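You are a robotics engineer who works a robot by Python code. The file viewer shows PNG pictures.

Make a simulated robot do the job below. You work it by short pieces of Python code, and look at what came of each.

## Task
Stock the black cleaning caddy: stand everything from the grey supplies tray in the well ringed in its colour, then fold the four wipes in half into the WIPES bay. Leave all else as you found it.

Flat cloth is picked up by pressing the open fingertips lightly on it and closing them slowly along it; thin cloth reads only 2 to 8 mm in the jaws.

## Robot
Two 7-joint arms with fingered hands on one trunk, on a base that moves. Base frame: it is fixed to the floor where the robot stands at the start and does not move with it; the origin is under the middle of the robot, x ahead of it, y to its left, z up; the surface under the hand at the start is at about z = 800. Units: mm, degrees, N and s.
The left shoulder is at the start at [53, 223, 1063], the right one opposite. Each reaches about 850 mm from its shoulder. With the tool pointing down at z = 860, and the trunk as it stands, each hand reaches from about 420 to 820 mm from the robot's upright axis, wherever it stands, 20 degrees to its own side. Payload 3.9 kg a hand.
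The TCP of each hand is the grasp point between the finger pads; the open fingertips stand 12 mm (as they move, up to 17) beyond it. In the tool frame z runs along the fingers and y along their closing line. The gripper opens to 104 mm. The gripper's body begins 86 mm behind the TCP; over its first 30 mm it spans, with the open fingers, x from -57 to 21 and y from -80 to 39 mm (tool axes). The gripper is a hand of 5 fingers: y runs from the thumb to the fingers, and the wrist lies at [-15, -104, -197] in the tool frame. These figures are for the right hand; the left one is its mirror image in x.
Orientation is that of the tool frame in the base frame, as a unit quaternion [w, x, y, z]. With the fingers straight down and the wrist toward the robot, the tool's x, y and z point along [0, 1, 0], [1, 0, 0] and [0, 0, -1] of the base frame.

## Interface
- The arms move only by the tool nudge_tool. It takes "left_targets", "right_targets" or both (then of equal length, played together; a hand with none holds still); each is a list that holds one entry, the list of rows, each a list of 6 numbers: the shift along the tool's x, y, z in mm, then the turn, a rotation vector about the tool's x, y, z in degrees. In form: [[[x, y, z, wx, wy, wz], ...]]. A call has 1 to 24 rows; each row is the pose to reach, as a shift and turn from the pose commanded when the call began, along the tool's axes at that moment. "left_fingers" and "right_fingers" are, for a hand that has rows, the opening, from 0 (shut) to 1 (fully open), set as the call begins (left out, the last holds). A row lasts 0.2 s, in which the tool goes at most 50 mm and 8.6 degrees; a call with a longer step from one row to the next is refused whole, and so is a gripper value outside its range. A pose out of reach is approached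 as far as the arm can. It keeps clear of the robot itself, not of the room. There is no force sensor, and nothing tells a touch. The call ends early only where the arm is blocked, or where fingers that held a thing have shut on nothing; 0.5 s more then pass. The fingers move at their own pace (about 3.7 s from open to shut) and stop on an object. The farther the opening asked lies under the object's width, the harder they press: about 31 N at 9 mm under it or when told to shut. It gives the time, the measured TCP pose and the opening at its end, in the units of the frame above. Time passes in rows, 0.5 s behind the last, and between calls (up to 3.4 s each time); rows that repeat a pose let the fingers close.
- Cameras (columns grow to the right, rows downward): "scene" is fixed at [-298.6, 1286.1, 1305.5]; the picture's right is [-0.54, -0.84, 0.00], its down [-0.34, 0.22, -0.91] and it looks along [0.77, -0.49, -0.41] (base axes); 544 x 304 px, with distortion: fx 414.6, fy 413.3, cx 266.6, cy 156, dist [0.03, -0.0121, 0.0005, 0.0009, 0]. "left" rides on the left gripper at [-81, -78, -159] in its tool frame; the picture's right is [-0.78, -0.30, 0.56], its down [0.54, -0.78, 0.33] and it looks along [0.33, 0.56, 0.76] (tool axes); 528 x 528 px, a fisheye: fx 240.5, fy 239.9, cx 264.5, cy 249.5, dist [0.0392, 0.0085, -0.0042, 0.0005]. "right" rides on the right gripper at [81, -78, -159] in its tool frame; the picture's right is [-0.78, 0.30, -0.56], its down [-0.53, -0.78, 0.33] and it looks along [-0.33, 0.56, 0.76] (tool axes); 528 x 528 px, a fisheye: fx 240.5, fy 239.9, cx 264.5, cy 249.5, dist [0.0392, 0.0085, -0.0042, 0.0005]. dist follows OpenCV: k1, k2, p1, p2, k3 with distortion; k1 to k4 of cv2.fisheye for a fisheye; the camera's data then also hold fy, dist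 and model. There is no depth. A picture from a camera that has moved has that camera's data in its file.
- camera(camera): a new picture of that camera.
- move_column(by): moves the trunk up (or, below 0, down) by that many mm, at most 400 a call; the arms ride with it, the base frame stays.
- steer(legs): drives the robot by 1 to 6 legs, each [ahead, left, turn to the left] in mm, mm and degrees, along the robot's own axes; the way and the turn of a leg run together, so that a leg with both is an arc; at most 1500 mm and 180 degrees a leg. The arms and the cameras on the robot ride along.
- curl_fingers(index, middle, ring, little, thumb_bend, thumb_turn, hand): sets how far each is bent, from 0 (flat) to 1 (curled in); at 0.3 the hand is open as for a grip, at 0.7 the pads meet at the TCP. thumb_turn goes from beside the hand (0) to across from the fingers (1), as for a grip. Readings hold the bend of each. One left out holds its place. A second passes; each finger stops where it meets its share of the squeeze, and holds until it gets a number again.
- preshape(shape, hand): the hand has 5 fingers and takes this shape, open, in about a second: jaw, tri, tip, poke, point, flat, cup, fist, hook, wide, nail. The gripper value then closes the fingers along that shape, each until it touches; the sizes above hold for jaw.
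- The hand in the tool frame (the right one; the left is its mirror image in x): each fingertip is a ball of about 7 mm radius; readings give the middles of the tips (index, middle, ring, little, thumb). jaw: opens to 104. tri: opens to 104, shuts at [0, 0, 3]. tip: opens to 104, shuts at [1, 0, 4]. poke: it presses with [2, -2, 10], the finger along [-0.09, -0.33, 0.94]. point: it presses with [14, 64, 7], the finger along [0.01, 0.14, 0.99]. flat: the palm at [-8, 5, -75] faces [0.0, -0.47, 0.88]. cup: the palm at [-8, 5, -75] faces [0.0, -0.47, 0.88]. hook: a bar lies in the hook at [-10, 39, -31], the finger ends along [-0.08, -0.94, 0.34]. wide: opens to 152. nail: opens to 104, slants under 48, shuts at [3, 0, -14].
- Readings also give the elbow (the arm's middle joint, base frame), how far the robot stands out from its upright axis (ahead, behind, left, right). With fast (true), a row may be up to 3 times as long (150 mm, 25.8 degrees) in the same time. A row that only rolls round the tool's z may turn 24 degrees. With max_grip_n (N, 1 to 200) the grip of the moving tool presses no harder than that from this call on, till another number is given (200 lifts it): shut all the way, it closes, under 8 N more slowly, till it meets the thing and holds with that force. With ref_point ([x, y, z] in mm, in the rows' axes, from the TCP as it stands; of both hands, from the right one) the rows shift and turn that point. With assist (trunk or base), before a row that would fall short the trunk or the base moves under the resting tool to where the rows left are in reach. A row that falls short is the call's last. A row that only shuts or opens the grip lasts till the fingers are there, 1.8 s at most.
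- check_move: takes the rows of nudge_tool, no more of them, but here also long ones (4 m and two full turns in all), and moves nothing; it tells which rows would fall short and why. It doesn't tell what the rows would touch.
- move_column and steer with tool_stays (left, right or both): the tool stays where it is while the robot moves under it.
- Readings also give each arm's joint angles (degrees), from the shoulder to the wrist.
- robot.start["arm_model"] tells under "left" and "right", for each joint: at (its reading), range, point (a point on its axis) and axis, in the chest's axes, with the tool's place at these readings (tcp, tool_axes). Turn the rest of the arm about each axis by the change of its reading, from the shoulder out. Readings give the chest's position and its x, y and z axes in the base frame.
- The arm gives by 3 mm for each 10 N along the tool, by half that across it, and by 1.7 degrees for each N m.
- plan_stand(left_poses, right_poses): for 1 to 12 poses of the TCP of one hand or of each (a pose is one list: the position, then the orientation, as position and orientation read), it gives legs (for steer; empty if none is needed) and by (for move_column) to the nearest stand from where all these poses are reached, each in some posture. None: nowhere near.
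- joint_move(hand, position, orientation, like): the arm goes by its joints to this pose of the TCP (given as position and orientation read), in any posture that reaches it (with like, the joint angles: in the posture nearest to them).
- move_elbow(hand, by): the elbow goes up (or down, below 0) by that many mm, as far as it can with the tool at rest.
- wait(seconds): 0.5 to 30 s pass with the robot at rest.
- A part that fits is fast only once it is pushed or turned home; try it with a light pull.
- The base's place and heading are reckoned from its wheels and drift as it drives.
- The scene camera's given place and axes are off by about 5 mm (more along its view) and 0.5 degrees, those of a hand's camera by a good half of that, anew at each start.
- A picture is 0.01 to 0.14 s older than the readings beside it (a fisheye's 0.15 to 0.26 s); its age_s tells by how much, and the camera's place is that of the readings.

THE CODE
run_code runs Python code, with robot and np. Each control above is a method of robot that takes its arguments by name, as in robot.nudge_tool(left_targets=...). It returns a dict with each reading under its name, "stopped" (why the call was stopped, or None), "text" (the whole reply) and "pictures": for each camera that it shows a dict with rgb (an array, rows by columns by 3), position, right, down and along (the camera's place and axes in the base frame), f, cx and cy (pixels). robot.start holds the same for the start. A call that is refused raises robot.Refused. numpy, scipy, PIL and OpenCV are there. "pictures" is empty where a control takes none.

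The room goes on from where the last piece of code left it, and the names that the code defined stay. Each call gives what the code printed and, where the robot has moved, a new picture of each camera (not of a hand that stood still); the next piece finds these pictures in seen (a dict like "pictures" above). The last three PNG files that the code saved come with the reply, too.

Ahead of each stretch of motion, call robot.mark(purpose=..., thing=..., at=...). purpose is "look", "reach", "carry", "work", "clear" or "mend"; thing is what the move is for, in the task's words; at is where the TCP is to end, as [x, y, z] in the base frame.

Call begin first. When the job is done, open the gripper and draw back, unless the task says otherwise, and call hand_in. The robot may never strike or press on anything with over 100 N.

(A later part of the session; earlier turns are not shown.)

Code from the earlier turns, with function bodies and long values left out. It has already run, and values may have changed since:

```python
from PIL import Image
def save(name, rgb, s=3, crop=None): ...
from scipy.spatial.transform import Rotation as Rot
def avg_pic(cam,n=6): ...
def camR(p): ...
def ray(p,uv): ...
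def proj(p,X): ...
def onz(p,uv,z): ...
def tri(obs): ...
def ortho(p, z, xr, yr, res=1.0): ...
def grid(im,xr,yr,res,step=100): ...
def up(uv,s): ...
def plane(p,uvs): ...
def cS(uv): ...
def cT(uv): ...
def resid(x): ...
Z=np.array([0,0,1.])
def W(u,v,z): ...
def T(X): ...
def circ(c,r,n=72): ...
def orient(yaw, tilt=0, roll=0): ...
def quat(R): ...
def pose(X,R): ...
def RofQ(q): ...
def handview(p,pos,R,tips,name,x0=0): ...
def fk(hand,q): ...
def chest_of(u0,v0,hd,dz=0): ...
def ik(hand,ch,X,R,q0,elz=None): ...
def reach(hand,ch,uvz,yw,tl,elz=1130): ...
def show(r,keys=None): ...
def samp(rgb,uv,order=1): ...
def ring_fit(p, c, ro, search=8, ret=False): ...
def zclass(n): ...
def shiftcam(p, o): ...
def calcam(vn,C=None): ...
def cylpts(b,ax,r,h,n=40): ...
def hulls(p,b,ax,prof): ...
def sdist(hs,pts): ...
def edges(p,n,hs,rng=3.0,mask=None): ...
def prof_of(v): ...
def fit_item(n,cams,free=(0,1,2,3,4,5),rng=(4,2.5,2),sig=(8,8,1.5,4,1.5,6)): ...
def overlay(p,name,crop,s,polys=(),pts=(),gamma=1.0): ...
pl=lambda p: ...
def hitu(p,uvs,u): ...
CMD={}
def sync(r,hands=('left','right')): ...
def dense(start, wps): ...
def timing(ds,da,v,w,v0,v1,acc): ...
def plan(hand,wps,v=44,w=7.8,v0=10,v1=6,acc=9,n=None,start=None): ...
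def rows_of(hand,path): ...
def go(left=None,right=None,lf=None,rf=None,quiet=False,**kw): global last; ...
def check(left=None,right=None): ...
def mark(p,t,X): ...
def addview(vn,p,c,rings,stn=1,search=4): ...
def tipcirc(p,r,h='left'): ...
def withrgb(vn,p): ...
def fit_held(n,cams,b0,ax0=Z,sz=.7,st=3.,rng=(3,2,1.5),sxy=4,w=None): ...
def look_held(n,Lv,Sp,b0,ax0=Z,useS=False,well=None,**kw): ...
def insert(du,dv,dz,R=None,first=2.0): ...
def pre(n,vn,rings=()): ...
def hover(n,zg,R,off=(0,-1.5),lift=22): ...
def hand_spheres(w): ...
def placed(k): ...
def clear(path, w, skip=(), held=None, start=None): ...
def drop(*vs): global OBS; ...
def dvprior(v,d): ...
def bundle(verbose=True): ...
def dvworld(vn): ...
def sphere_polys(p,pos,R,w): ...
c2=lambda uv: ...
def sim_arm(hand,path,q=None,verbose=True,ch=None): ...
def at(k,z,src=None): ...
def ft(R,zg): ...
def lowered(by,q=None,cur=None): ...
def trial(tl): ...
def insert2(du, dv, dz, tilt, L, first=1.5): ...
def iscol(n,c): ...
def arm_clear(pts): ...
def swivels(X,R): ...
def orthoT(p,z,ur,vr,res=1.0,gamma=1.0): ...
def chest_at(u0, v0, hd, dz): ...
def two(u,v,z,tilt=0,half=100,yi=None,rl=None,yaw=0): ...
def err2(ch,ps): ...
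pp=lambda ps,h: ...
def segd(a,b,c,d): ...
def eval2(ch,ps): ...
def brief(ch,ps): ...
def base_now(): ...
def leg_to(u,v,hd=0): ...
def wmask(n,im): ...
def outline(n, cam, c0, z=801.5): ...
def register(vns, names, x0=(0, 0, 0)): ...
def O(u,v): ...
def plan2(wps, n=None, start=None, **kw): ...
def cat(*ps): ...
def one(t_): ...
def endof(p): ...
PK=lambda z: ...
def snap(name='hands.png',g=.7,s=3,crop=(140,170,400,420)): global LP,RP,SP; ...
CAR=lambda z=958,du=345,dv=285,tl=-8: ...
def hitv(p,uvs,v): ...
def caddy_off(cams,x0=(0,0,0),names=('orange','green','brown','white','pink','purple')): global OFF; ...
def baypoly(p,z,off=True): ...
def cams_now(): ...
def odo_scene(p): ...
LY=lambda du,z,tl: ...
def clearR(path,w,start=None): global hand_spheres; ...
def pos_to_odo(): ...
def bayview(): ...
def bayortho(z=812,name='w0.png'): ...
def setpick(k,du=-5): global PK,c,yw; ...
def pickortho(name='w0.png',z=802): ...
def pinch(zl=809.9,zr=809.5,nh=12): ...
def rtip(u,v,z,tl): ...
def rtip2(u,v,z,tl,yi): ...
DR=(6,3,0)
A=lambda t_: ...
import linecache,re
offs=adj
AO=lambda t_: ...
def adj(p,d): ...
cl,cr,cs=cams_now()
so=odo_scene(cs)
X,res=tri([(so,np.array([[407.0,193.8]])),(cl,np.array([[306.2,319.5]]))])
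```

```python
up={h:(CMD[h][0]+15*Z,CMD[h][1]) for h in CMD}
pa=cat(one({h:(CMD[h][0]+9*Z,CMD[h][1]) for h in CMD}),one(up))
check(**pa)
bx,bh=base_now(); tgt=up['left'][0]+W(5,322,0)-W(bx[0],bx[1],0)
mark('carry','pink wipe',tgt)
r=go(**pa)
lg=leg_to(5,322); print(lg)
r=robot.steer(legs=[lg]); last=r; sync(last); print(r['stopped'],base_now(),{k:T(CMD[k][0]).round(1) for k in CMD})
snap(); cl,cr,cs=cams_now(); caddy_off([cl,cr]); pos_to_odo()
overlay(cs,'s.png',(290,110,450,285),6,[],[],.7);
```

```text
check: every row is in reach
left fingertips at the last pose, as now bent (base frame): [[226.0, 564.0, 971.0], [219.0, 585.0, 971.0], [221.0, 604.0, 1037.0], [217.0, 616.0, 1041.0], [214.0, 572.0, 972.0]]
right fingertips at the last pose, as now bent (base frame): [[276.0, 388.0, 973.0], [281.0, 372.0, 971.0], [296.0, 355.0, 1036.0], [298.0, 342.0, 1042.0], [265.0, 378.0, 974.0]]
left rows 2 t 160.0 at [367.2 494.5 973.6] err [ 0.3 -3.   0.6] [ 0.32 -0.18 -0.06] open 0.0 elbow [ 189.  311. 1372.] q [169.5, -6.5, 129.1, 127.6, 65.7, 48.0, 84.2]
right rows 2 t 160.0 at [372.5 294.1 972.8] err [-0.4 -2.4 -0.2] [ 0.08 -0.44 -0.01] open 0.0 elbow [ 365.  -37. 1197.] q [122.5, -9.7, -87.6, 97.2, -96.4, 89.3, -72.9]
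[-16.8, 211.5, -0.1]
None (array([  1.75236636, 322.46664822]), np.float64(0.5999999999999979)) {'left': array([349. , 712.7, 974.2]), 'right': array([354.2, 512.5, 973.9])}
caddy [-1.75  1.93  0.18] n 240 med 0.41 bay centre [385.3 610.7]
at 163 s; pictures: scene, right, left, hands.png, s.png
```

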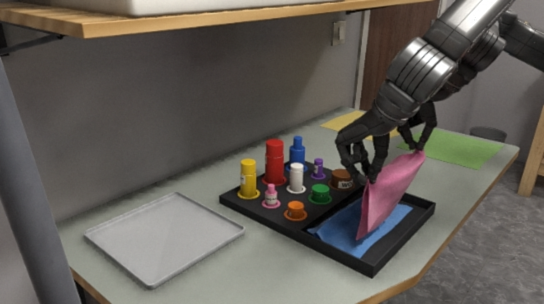

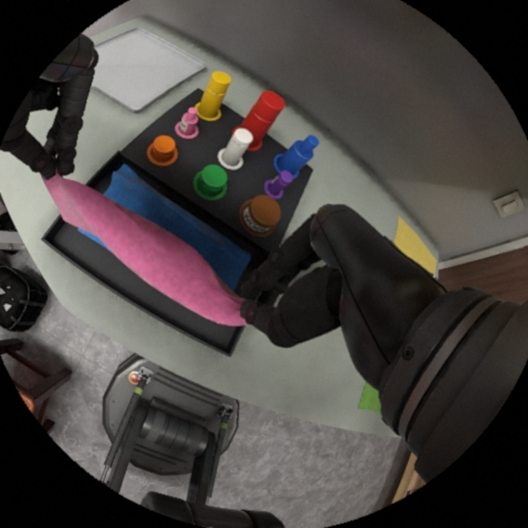

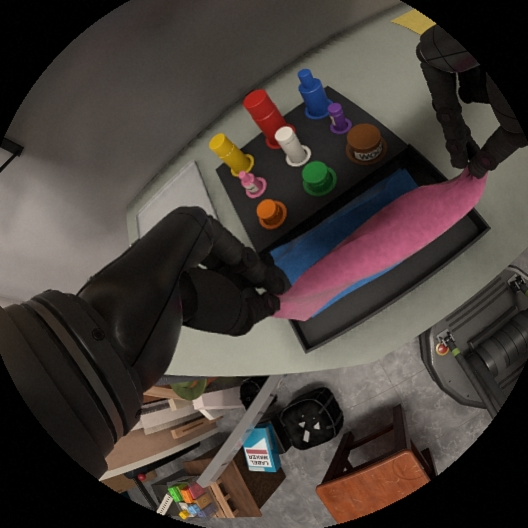

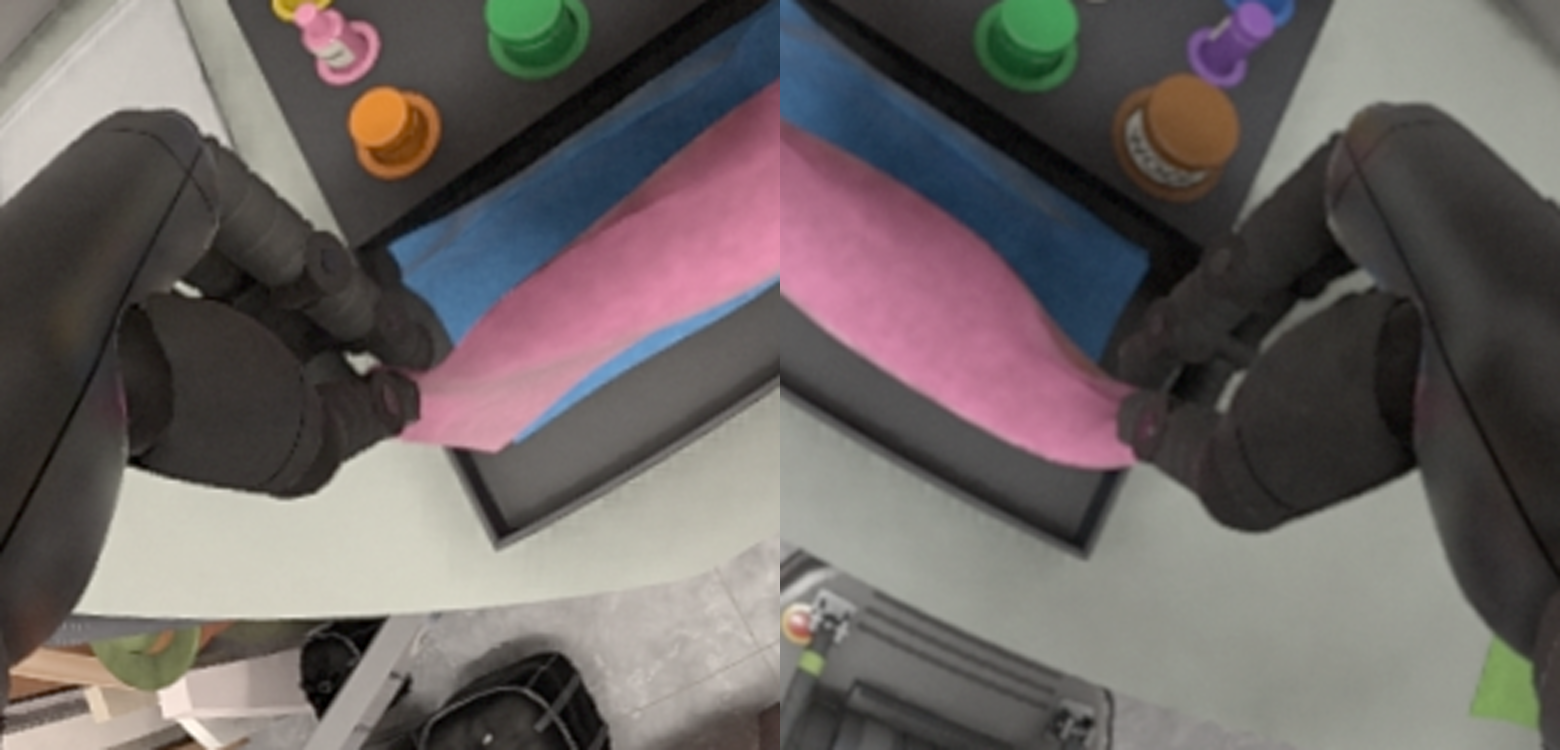

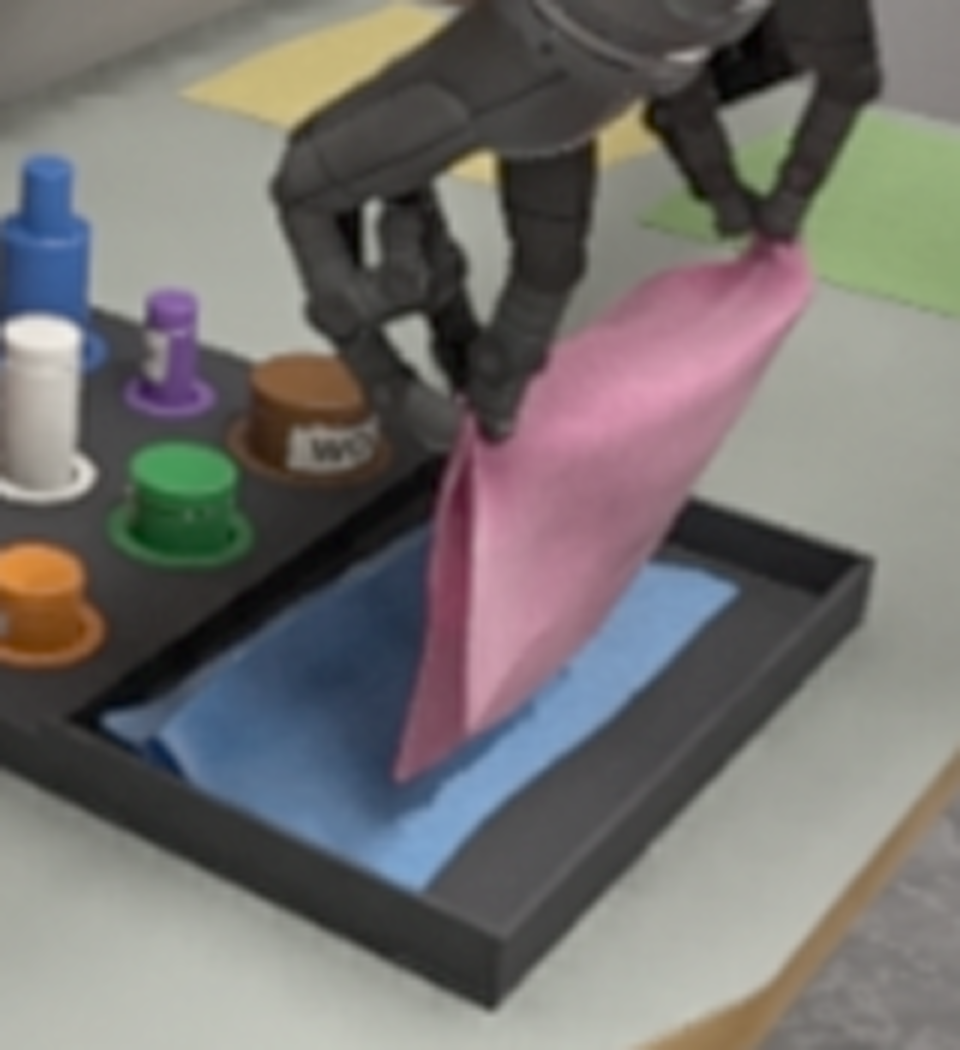

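```python
so=odo_scene(cs)
X,res=tri([(so,np.array([[367.5,232.3]])),(cl,np.array([[306.2,319.8]]))]); print('near-left',T(X).round(1),np.round(res,1))
for v in (715,725,735,745): print(v,hitv(so,np.array([[356.2,240.0],[367.5,232.3]]),v).round(0).tolist())
for v in (470,480,490,500): print(v,hitv(so,np.array([[424.5,156.5],[420,150]]),v).round(0).tolist())
print(T(last['left_position']),T(last['right_position']))
Image.fromarray(np.hstack([overlay(cl,None,(250,140,510,360),3.5,[],[],.7),overlay(cr,None,(20,140,280,360),3.5,[],[],.7)])).save('hands.png')
```

```text
near-left [329.2 723.7 865.8] [0.5 0.5]
715 [[354.0, 715.0, 832.0], [333.0, 715.0, 859.0]]
725 [[349.0, 725.0, 839.0], [328.0, 725.0, 867.0]]
735 [[344.0, 735.0, 847.0], [323.0, 735.0, 874.0]]
745 [[339.0, 745.0, 855.0], [319.0, 745.0, 881.0]]
470 [[339.0, 470.0, 934.0], [351.0, 470.0, 946.0]]
480 [[335.0, 480.0, 939.0], [347.0, 480.0, 951.0]]
490 [[332.0, 490.0, 943.0], [344.0, 490.0, 955.0]]
500 [[328.0, 500.0, 947.0], [340.0, 500.0, 959.0]]
[349.02227483 712.66097246 974.2       ] [354.18922994 512.50345306 973.9       ]
at 163 s; pictures: hands.png
```

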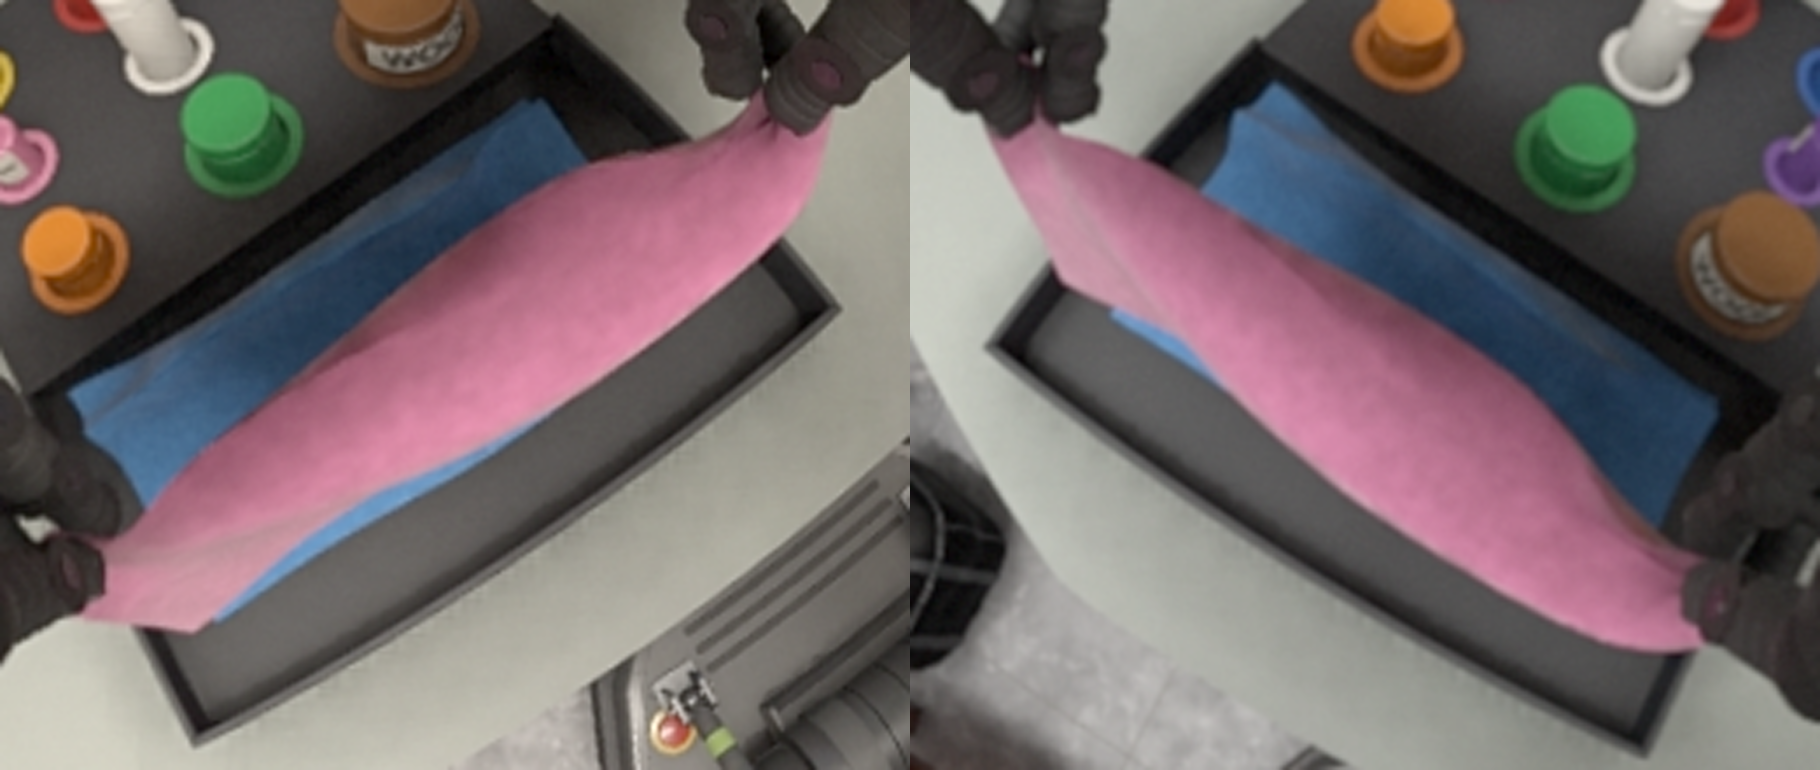

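```python
def cam_at(cam,hand,pose):
    p0,R0=np.array(last[hand+'_position']),RofQ(last[hand+'_orientation']); Rr=pose[1]*R0.inv(); q=dict(cam); q['position']=pose[0]+Rr.apply(cam['position']-p0)
    for k in('right','down','along'): q[k]=Rr.apply(cam[k])
    return q
def hitz_(p,uv,z):
    d=ray(p,np.array(uv,float)); t=(z-p['position'][2])/d[:,2]; return T(p['position']+d*t[:,None])
pl=(W(701.5,409.5,847),PK(846)['left'][1]); pr=(W(699.2,209,847.2),PK(846)['right'][1])
print('left cam: near-left, far-left',hitz_(cam_at(cl,'left',pl),[[307,389.5],[251.7,230.5]],802).round(0))
print('right cam: near-right, near-left, far-left',hitz_(cam_at(cr,'right',pr),[[234,404],[1,243],[134,132]],802).round(0))
```

```text
left cam: near-left, far-left [[621. 428. 802.]
 [805. 415. 802.]]
right cam: near-right, near-left, far-left [[610. 176. 802.]
 [621. 423. 802.]
 [803. 412. 802.]]
at 163 s; pictures: none, as the robot has not moved
```

```python
ub=O(388,609)[0]; vb=O(388,609)[1]+14
LYp=lambda du,z,tl:offs(LY(du,z,tl),dr=(6,3.5,0))
pa=plan2([(LYp(-56,944,-8),10),(LYp(-42,921,-7),12),(LYp(-4,882,-2),30),(LYp(25,848,6),12),(LYp(34,832,9),0)],v=19,v0=9,v1=4,acc=5)
print(len(pa['left']),[T(p[0]).round(0).tolist() for p in pa['left']])
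clear(pa['left'],0); clearR(pa['right'],0); sim_arm('left',pa['left']); sim_arm('right',pa['right']); check(**pa)
```

```text
12 [[344.0, 717.0, 966.0], [336.0, 722.0, 954.0], [333.0, 727.0, 938.0], [342.0, 727.0, 923.0], [354.0, 727.0, 910.0], [366.0, 727.0, 897.0], [379.0, 727.0, 884.0], [391.0, 727.0, 871.0], [402.0, 727.0, 858.0], [411.0, 727.0, 846.0], [416.0, 727.0, 837.0], [419.0, 727.0, 832.0]]
clearance {}
clearance {'brown': 25}
  arm: shelf (207, 0.0, [419.0, 727.0, 832.0], [266.0, 656.0, 1292.0]) err 0.0 end q [148.  16. 142. 126. 119.  50.  28.] elbow [ 266.  656. 1292.] min q4 126
  arm: shelf (130, 0.0, [349.0, 516.0, 966.0], [347.0, 188.0, 1193.0]) err 0.0 end q [ 113.  -18. -111.   94. -124.   80.  -60.] elbow [ 354.  223. 1134.] min q4 94
check: every row is in reach
left fingertips at the last pose, as now bent (base frame): [[216.0, 803.0, 829.0], [209.0, 824.0, 829.0], [193.0, 837.0, 894.0], [187.0, 849.0, 898.0], [204.0, 810.0, 828.0]]
right fingertips at the last pose, as now bent (base frame): [[267.0, 627.0, 830.0], [271.0, 610.0, 829.0], [268.0, 588.0, 894.0], [269.0, 575.0, 899.0], [256.0, 617.0, 828.0]]
at 163 s; pictures: scene
```

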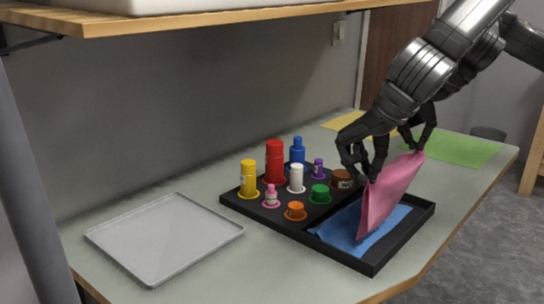

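```python
mark('work','pink wipe, folded into the WIPES bay',pa['left'][-1][0])
r=go(**pa); bayview(); bayortho()
```

```text
left rows 12 t 166.0 at [419.  727.7 832.3] err [-0.3  1.   0.3] [-0.08 -0.04 -0.1 ] open 0.0 elbow [ 280.  636. 1287.] q [145.4, 12.4, 139.8, 127.0, 119.2, 54.4, 31.5]
right rows 12 t 166.0 at [425.3 526.4 832. ] err [0.  0.2 0. ] [-0.   -0.17  0.01] open 0.0 elbow [ 369.  199. 1038.] q [93.6, -12.7, -96.5, 95.2, -140.7, 95.2, -73.3]
at 166 s; pictures: scene, right, left, hands.png, s.png, w0.png
```

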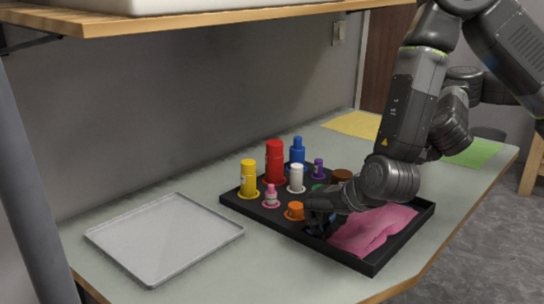

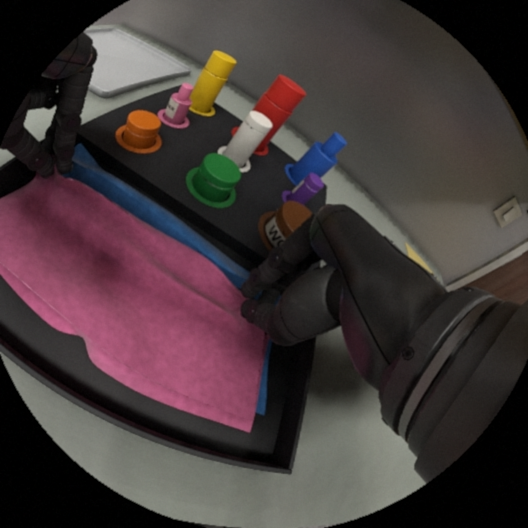

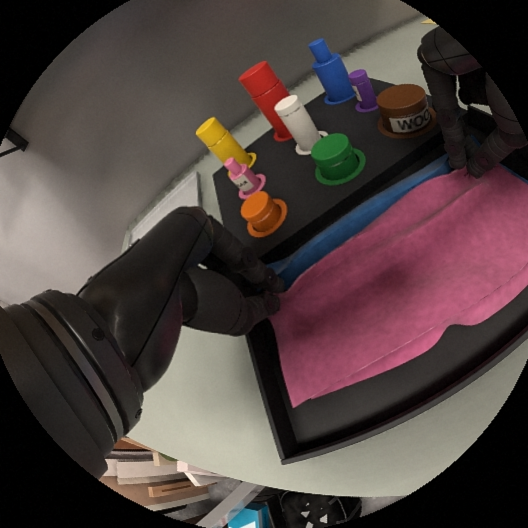

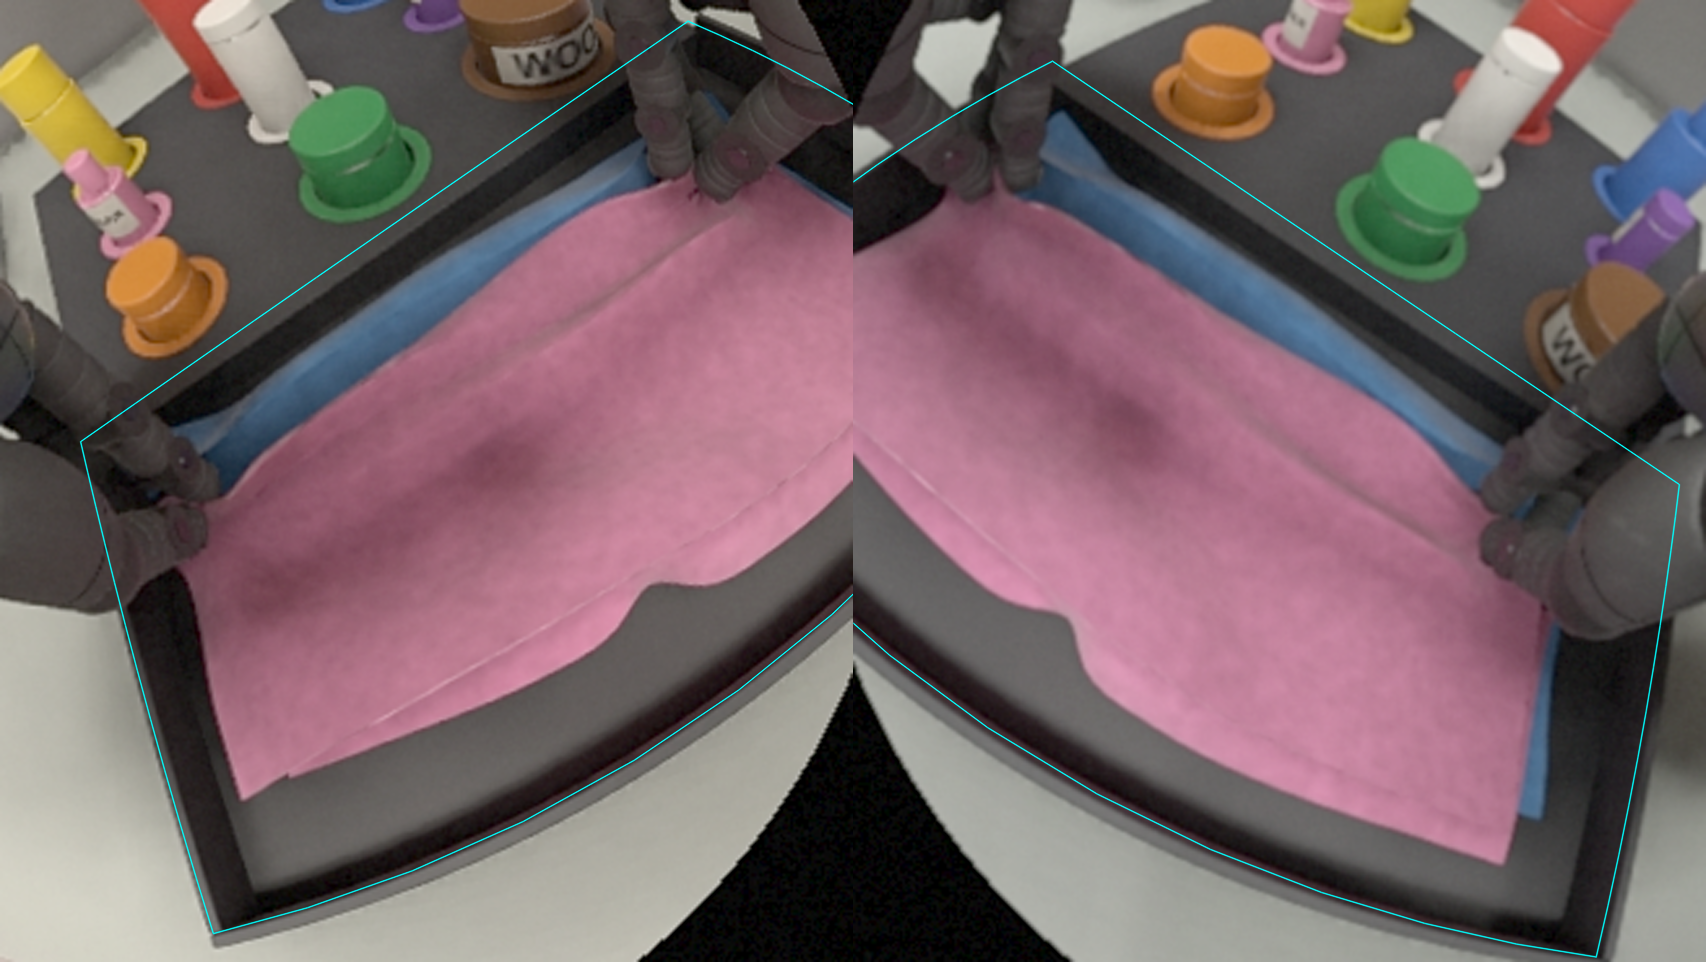

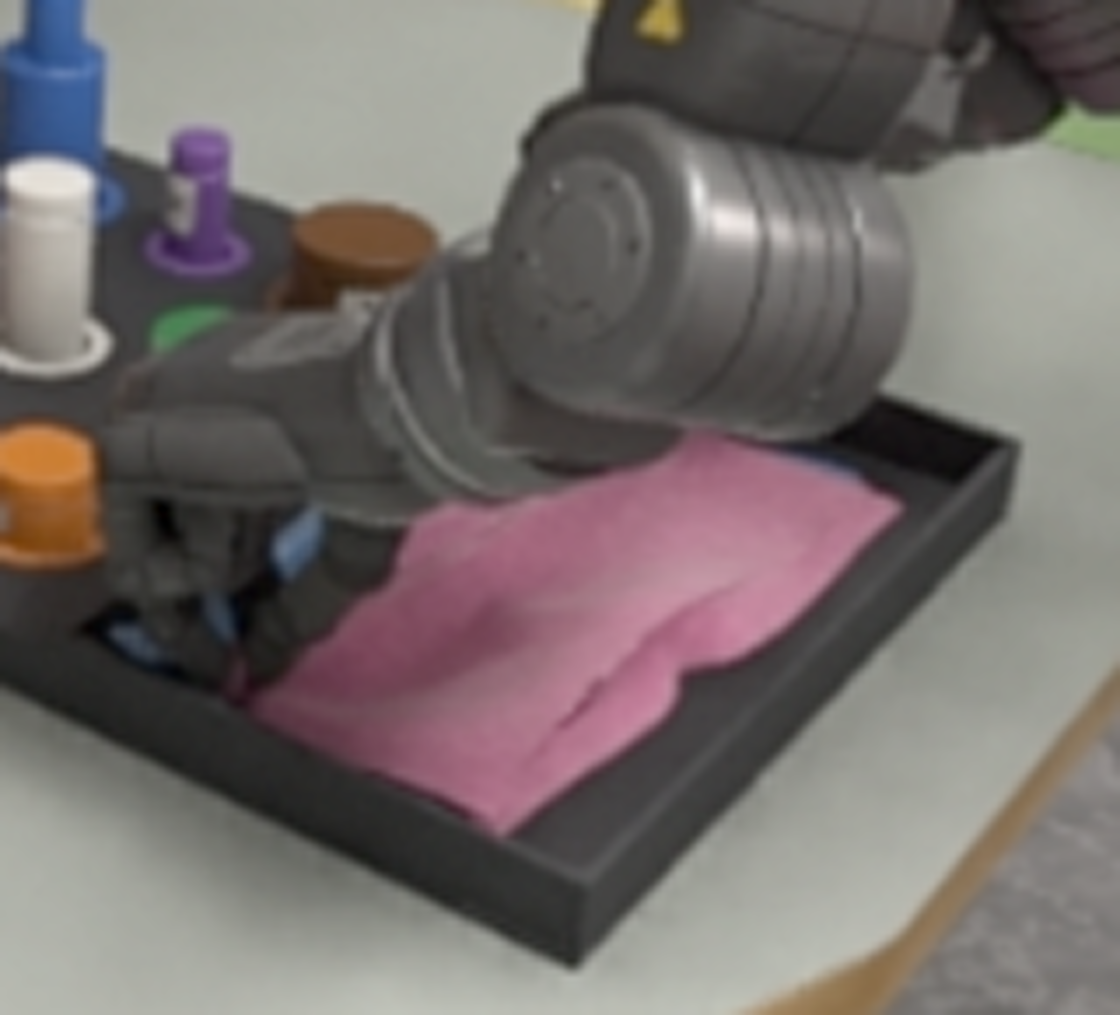

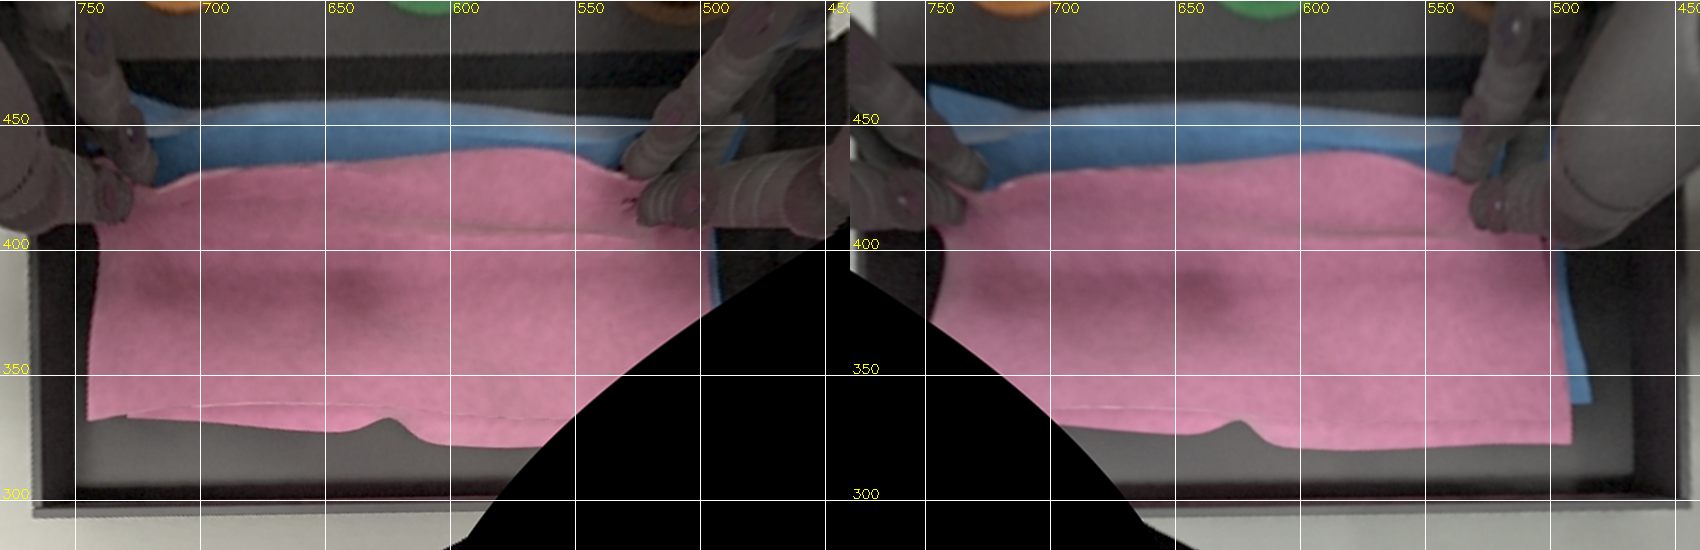

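```python
pa=cat(*[one(LYp(34,832+dz,9)) for dz in(.3,1,2.5,7)])
pa=cat(pa,plan2([(LY(35,872,6),20),(LY(30,905,2),0)],start=endof(pa),v=24,v0=10,v1=5,acc=6))
print(len(pa['left'])); clear(pa['left'],49); clearR(pa['right'],49)
mark('clear','pink wipe',pa['left'][-1][0])
r=go(**pa,lf=49/102,rf=49/102); bayview(); bayortho()
```

```text
9
clearance {'orange': 31}
clearance {'brown': 14}
left rows 9 t 169.7 at [415.3 727.4 904.8] err [-0.   0.7 -0.2] [ 0.29 -0.11  0.05] open 50.2 elbow [ 236.  585. 1337.] q [156.5, 3.1, 135.3, 125.0, 97.0, 45.9, 57.2]
right rows 9 t 169.7 at [415.2 522.9 904.9] err [-0.1  0.1 -0.1] [ 0.07 -0.31 -0.05] open 49.4 elbow [ 371.  191. 1095.] q [103.3, -11.3, -88.5, 95.0, -124.6, 95.7, -77.0]
at 170 s; pictures: scene, right, left, hands.png, s.png, w0.png
```

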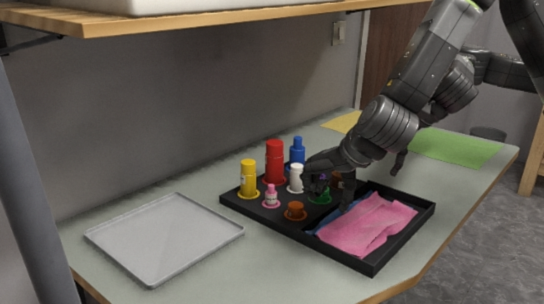

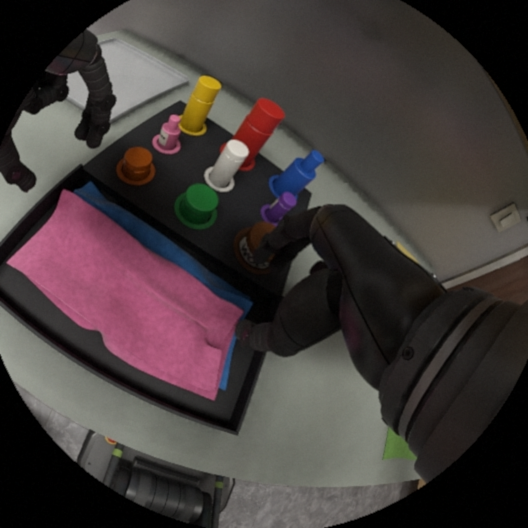

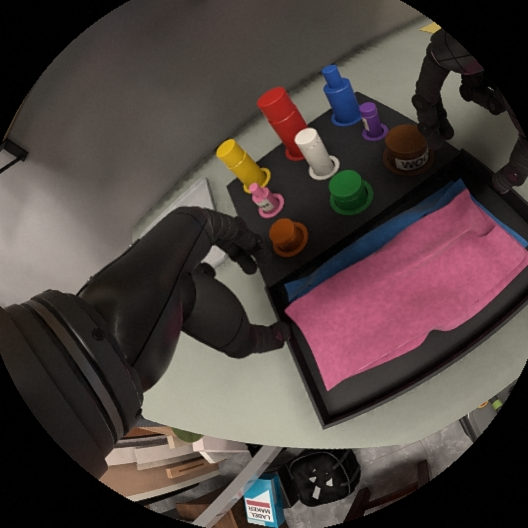

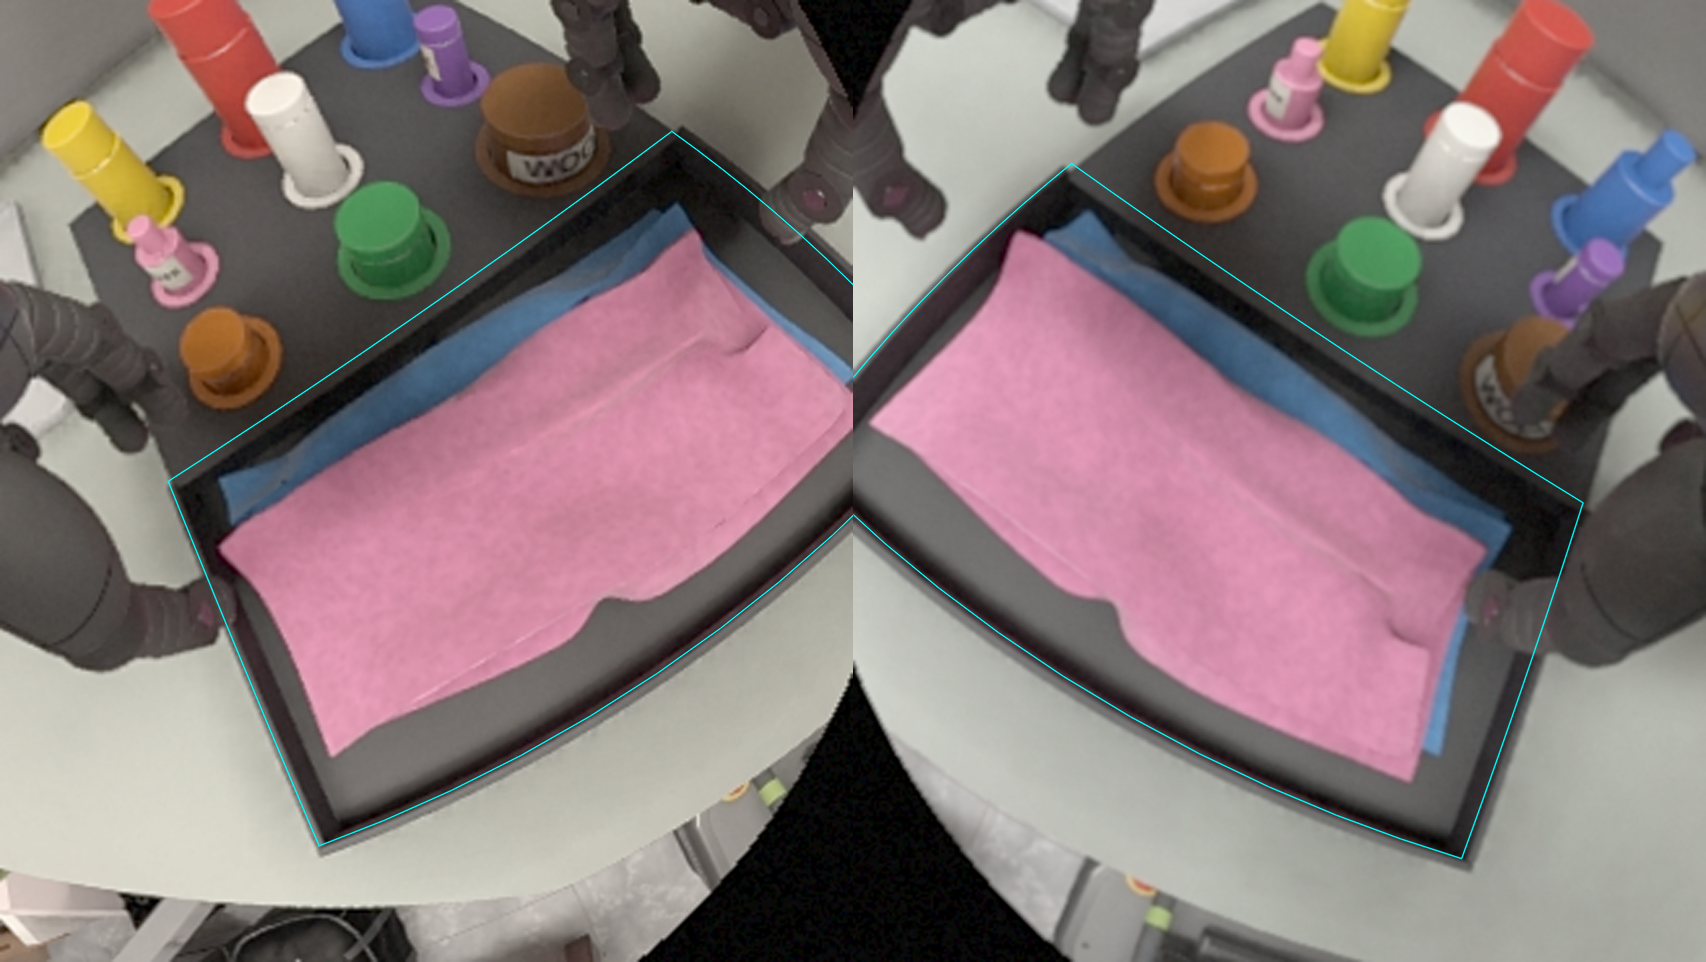

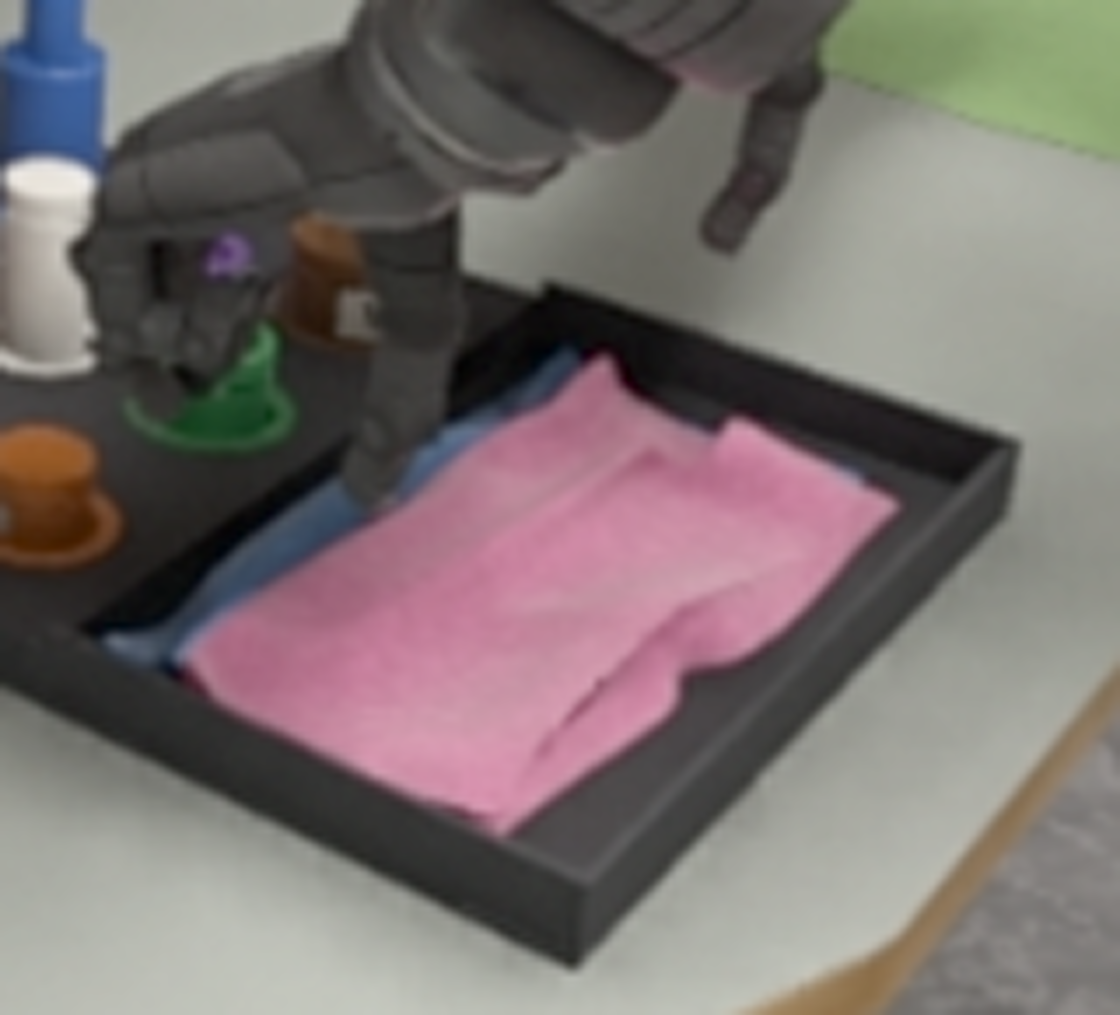

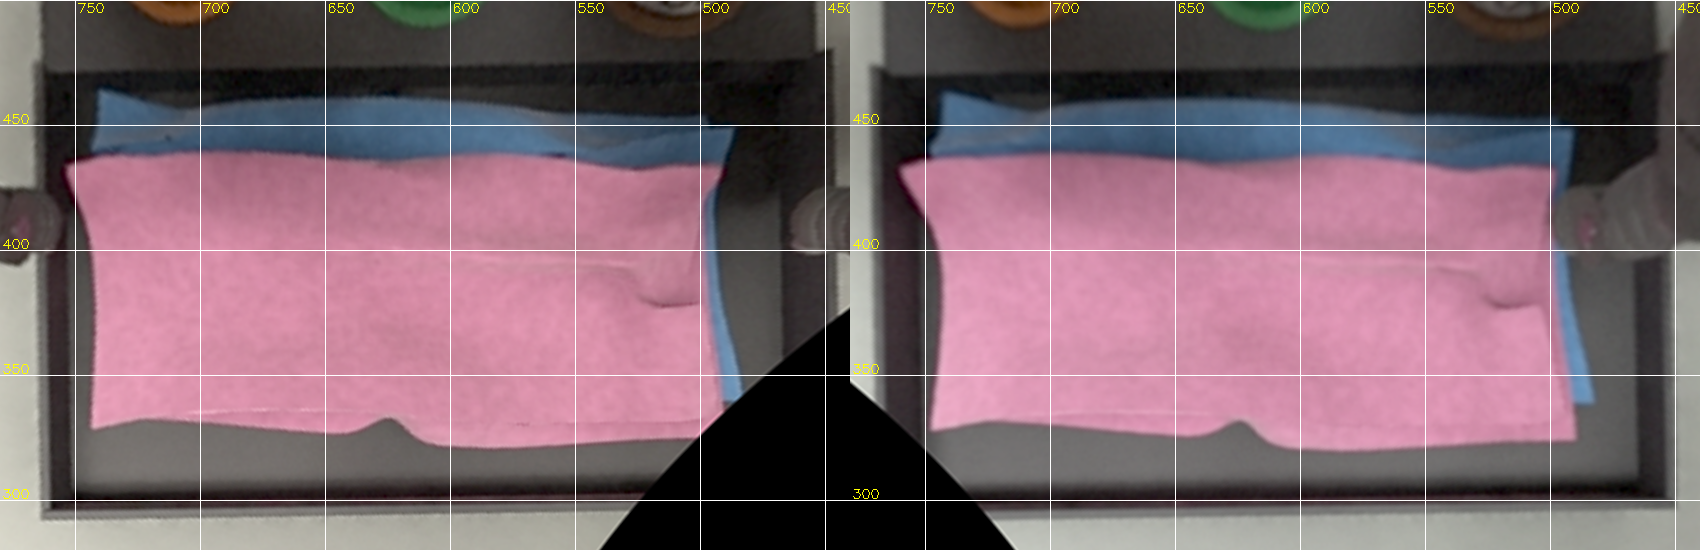

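```python
mark('reach','green wipe',W(420,115,812))
lg=leg_to(10,-258); print(lg)
r=robot.steer(legs=[lg]); last=r; sync(last); print(r['stopped'],base_now(),{k:T(CMD[k][0]).round(1) for k in CMD})
snap(); cl,cr,cs=cams_now()
OFF=register(['La','Ra'],['green'],np.array([-4,-14,0.])); pos_to_odo(); setpick('green',du=-3); pickortho()
```

```text
[5.2, -580.5, -0.6]
None (array([  14.61864247, -259.97152785]), np.float64(0.5999999999999979)) {'left': array([423.9, 141.3, 904.1]), 'right': array([425.3, -63.1, 904.5])}
register [ -1.47 -16.77  -0.29] median 0.57 {'green': 3370}
green [417.5   8.4] -1.1 rel [403. 268.]
at 173 s; pictures: scene, right, left, hands.png, w0.png
```

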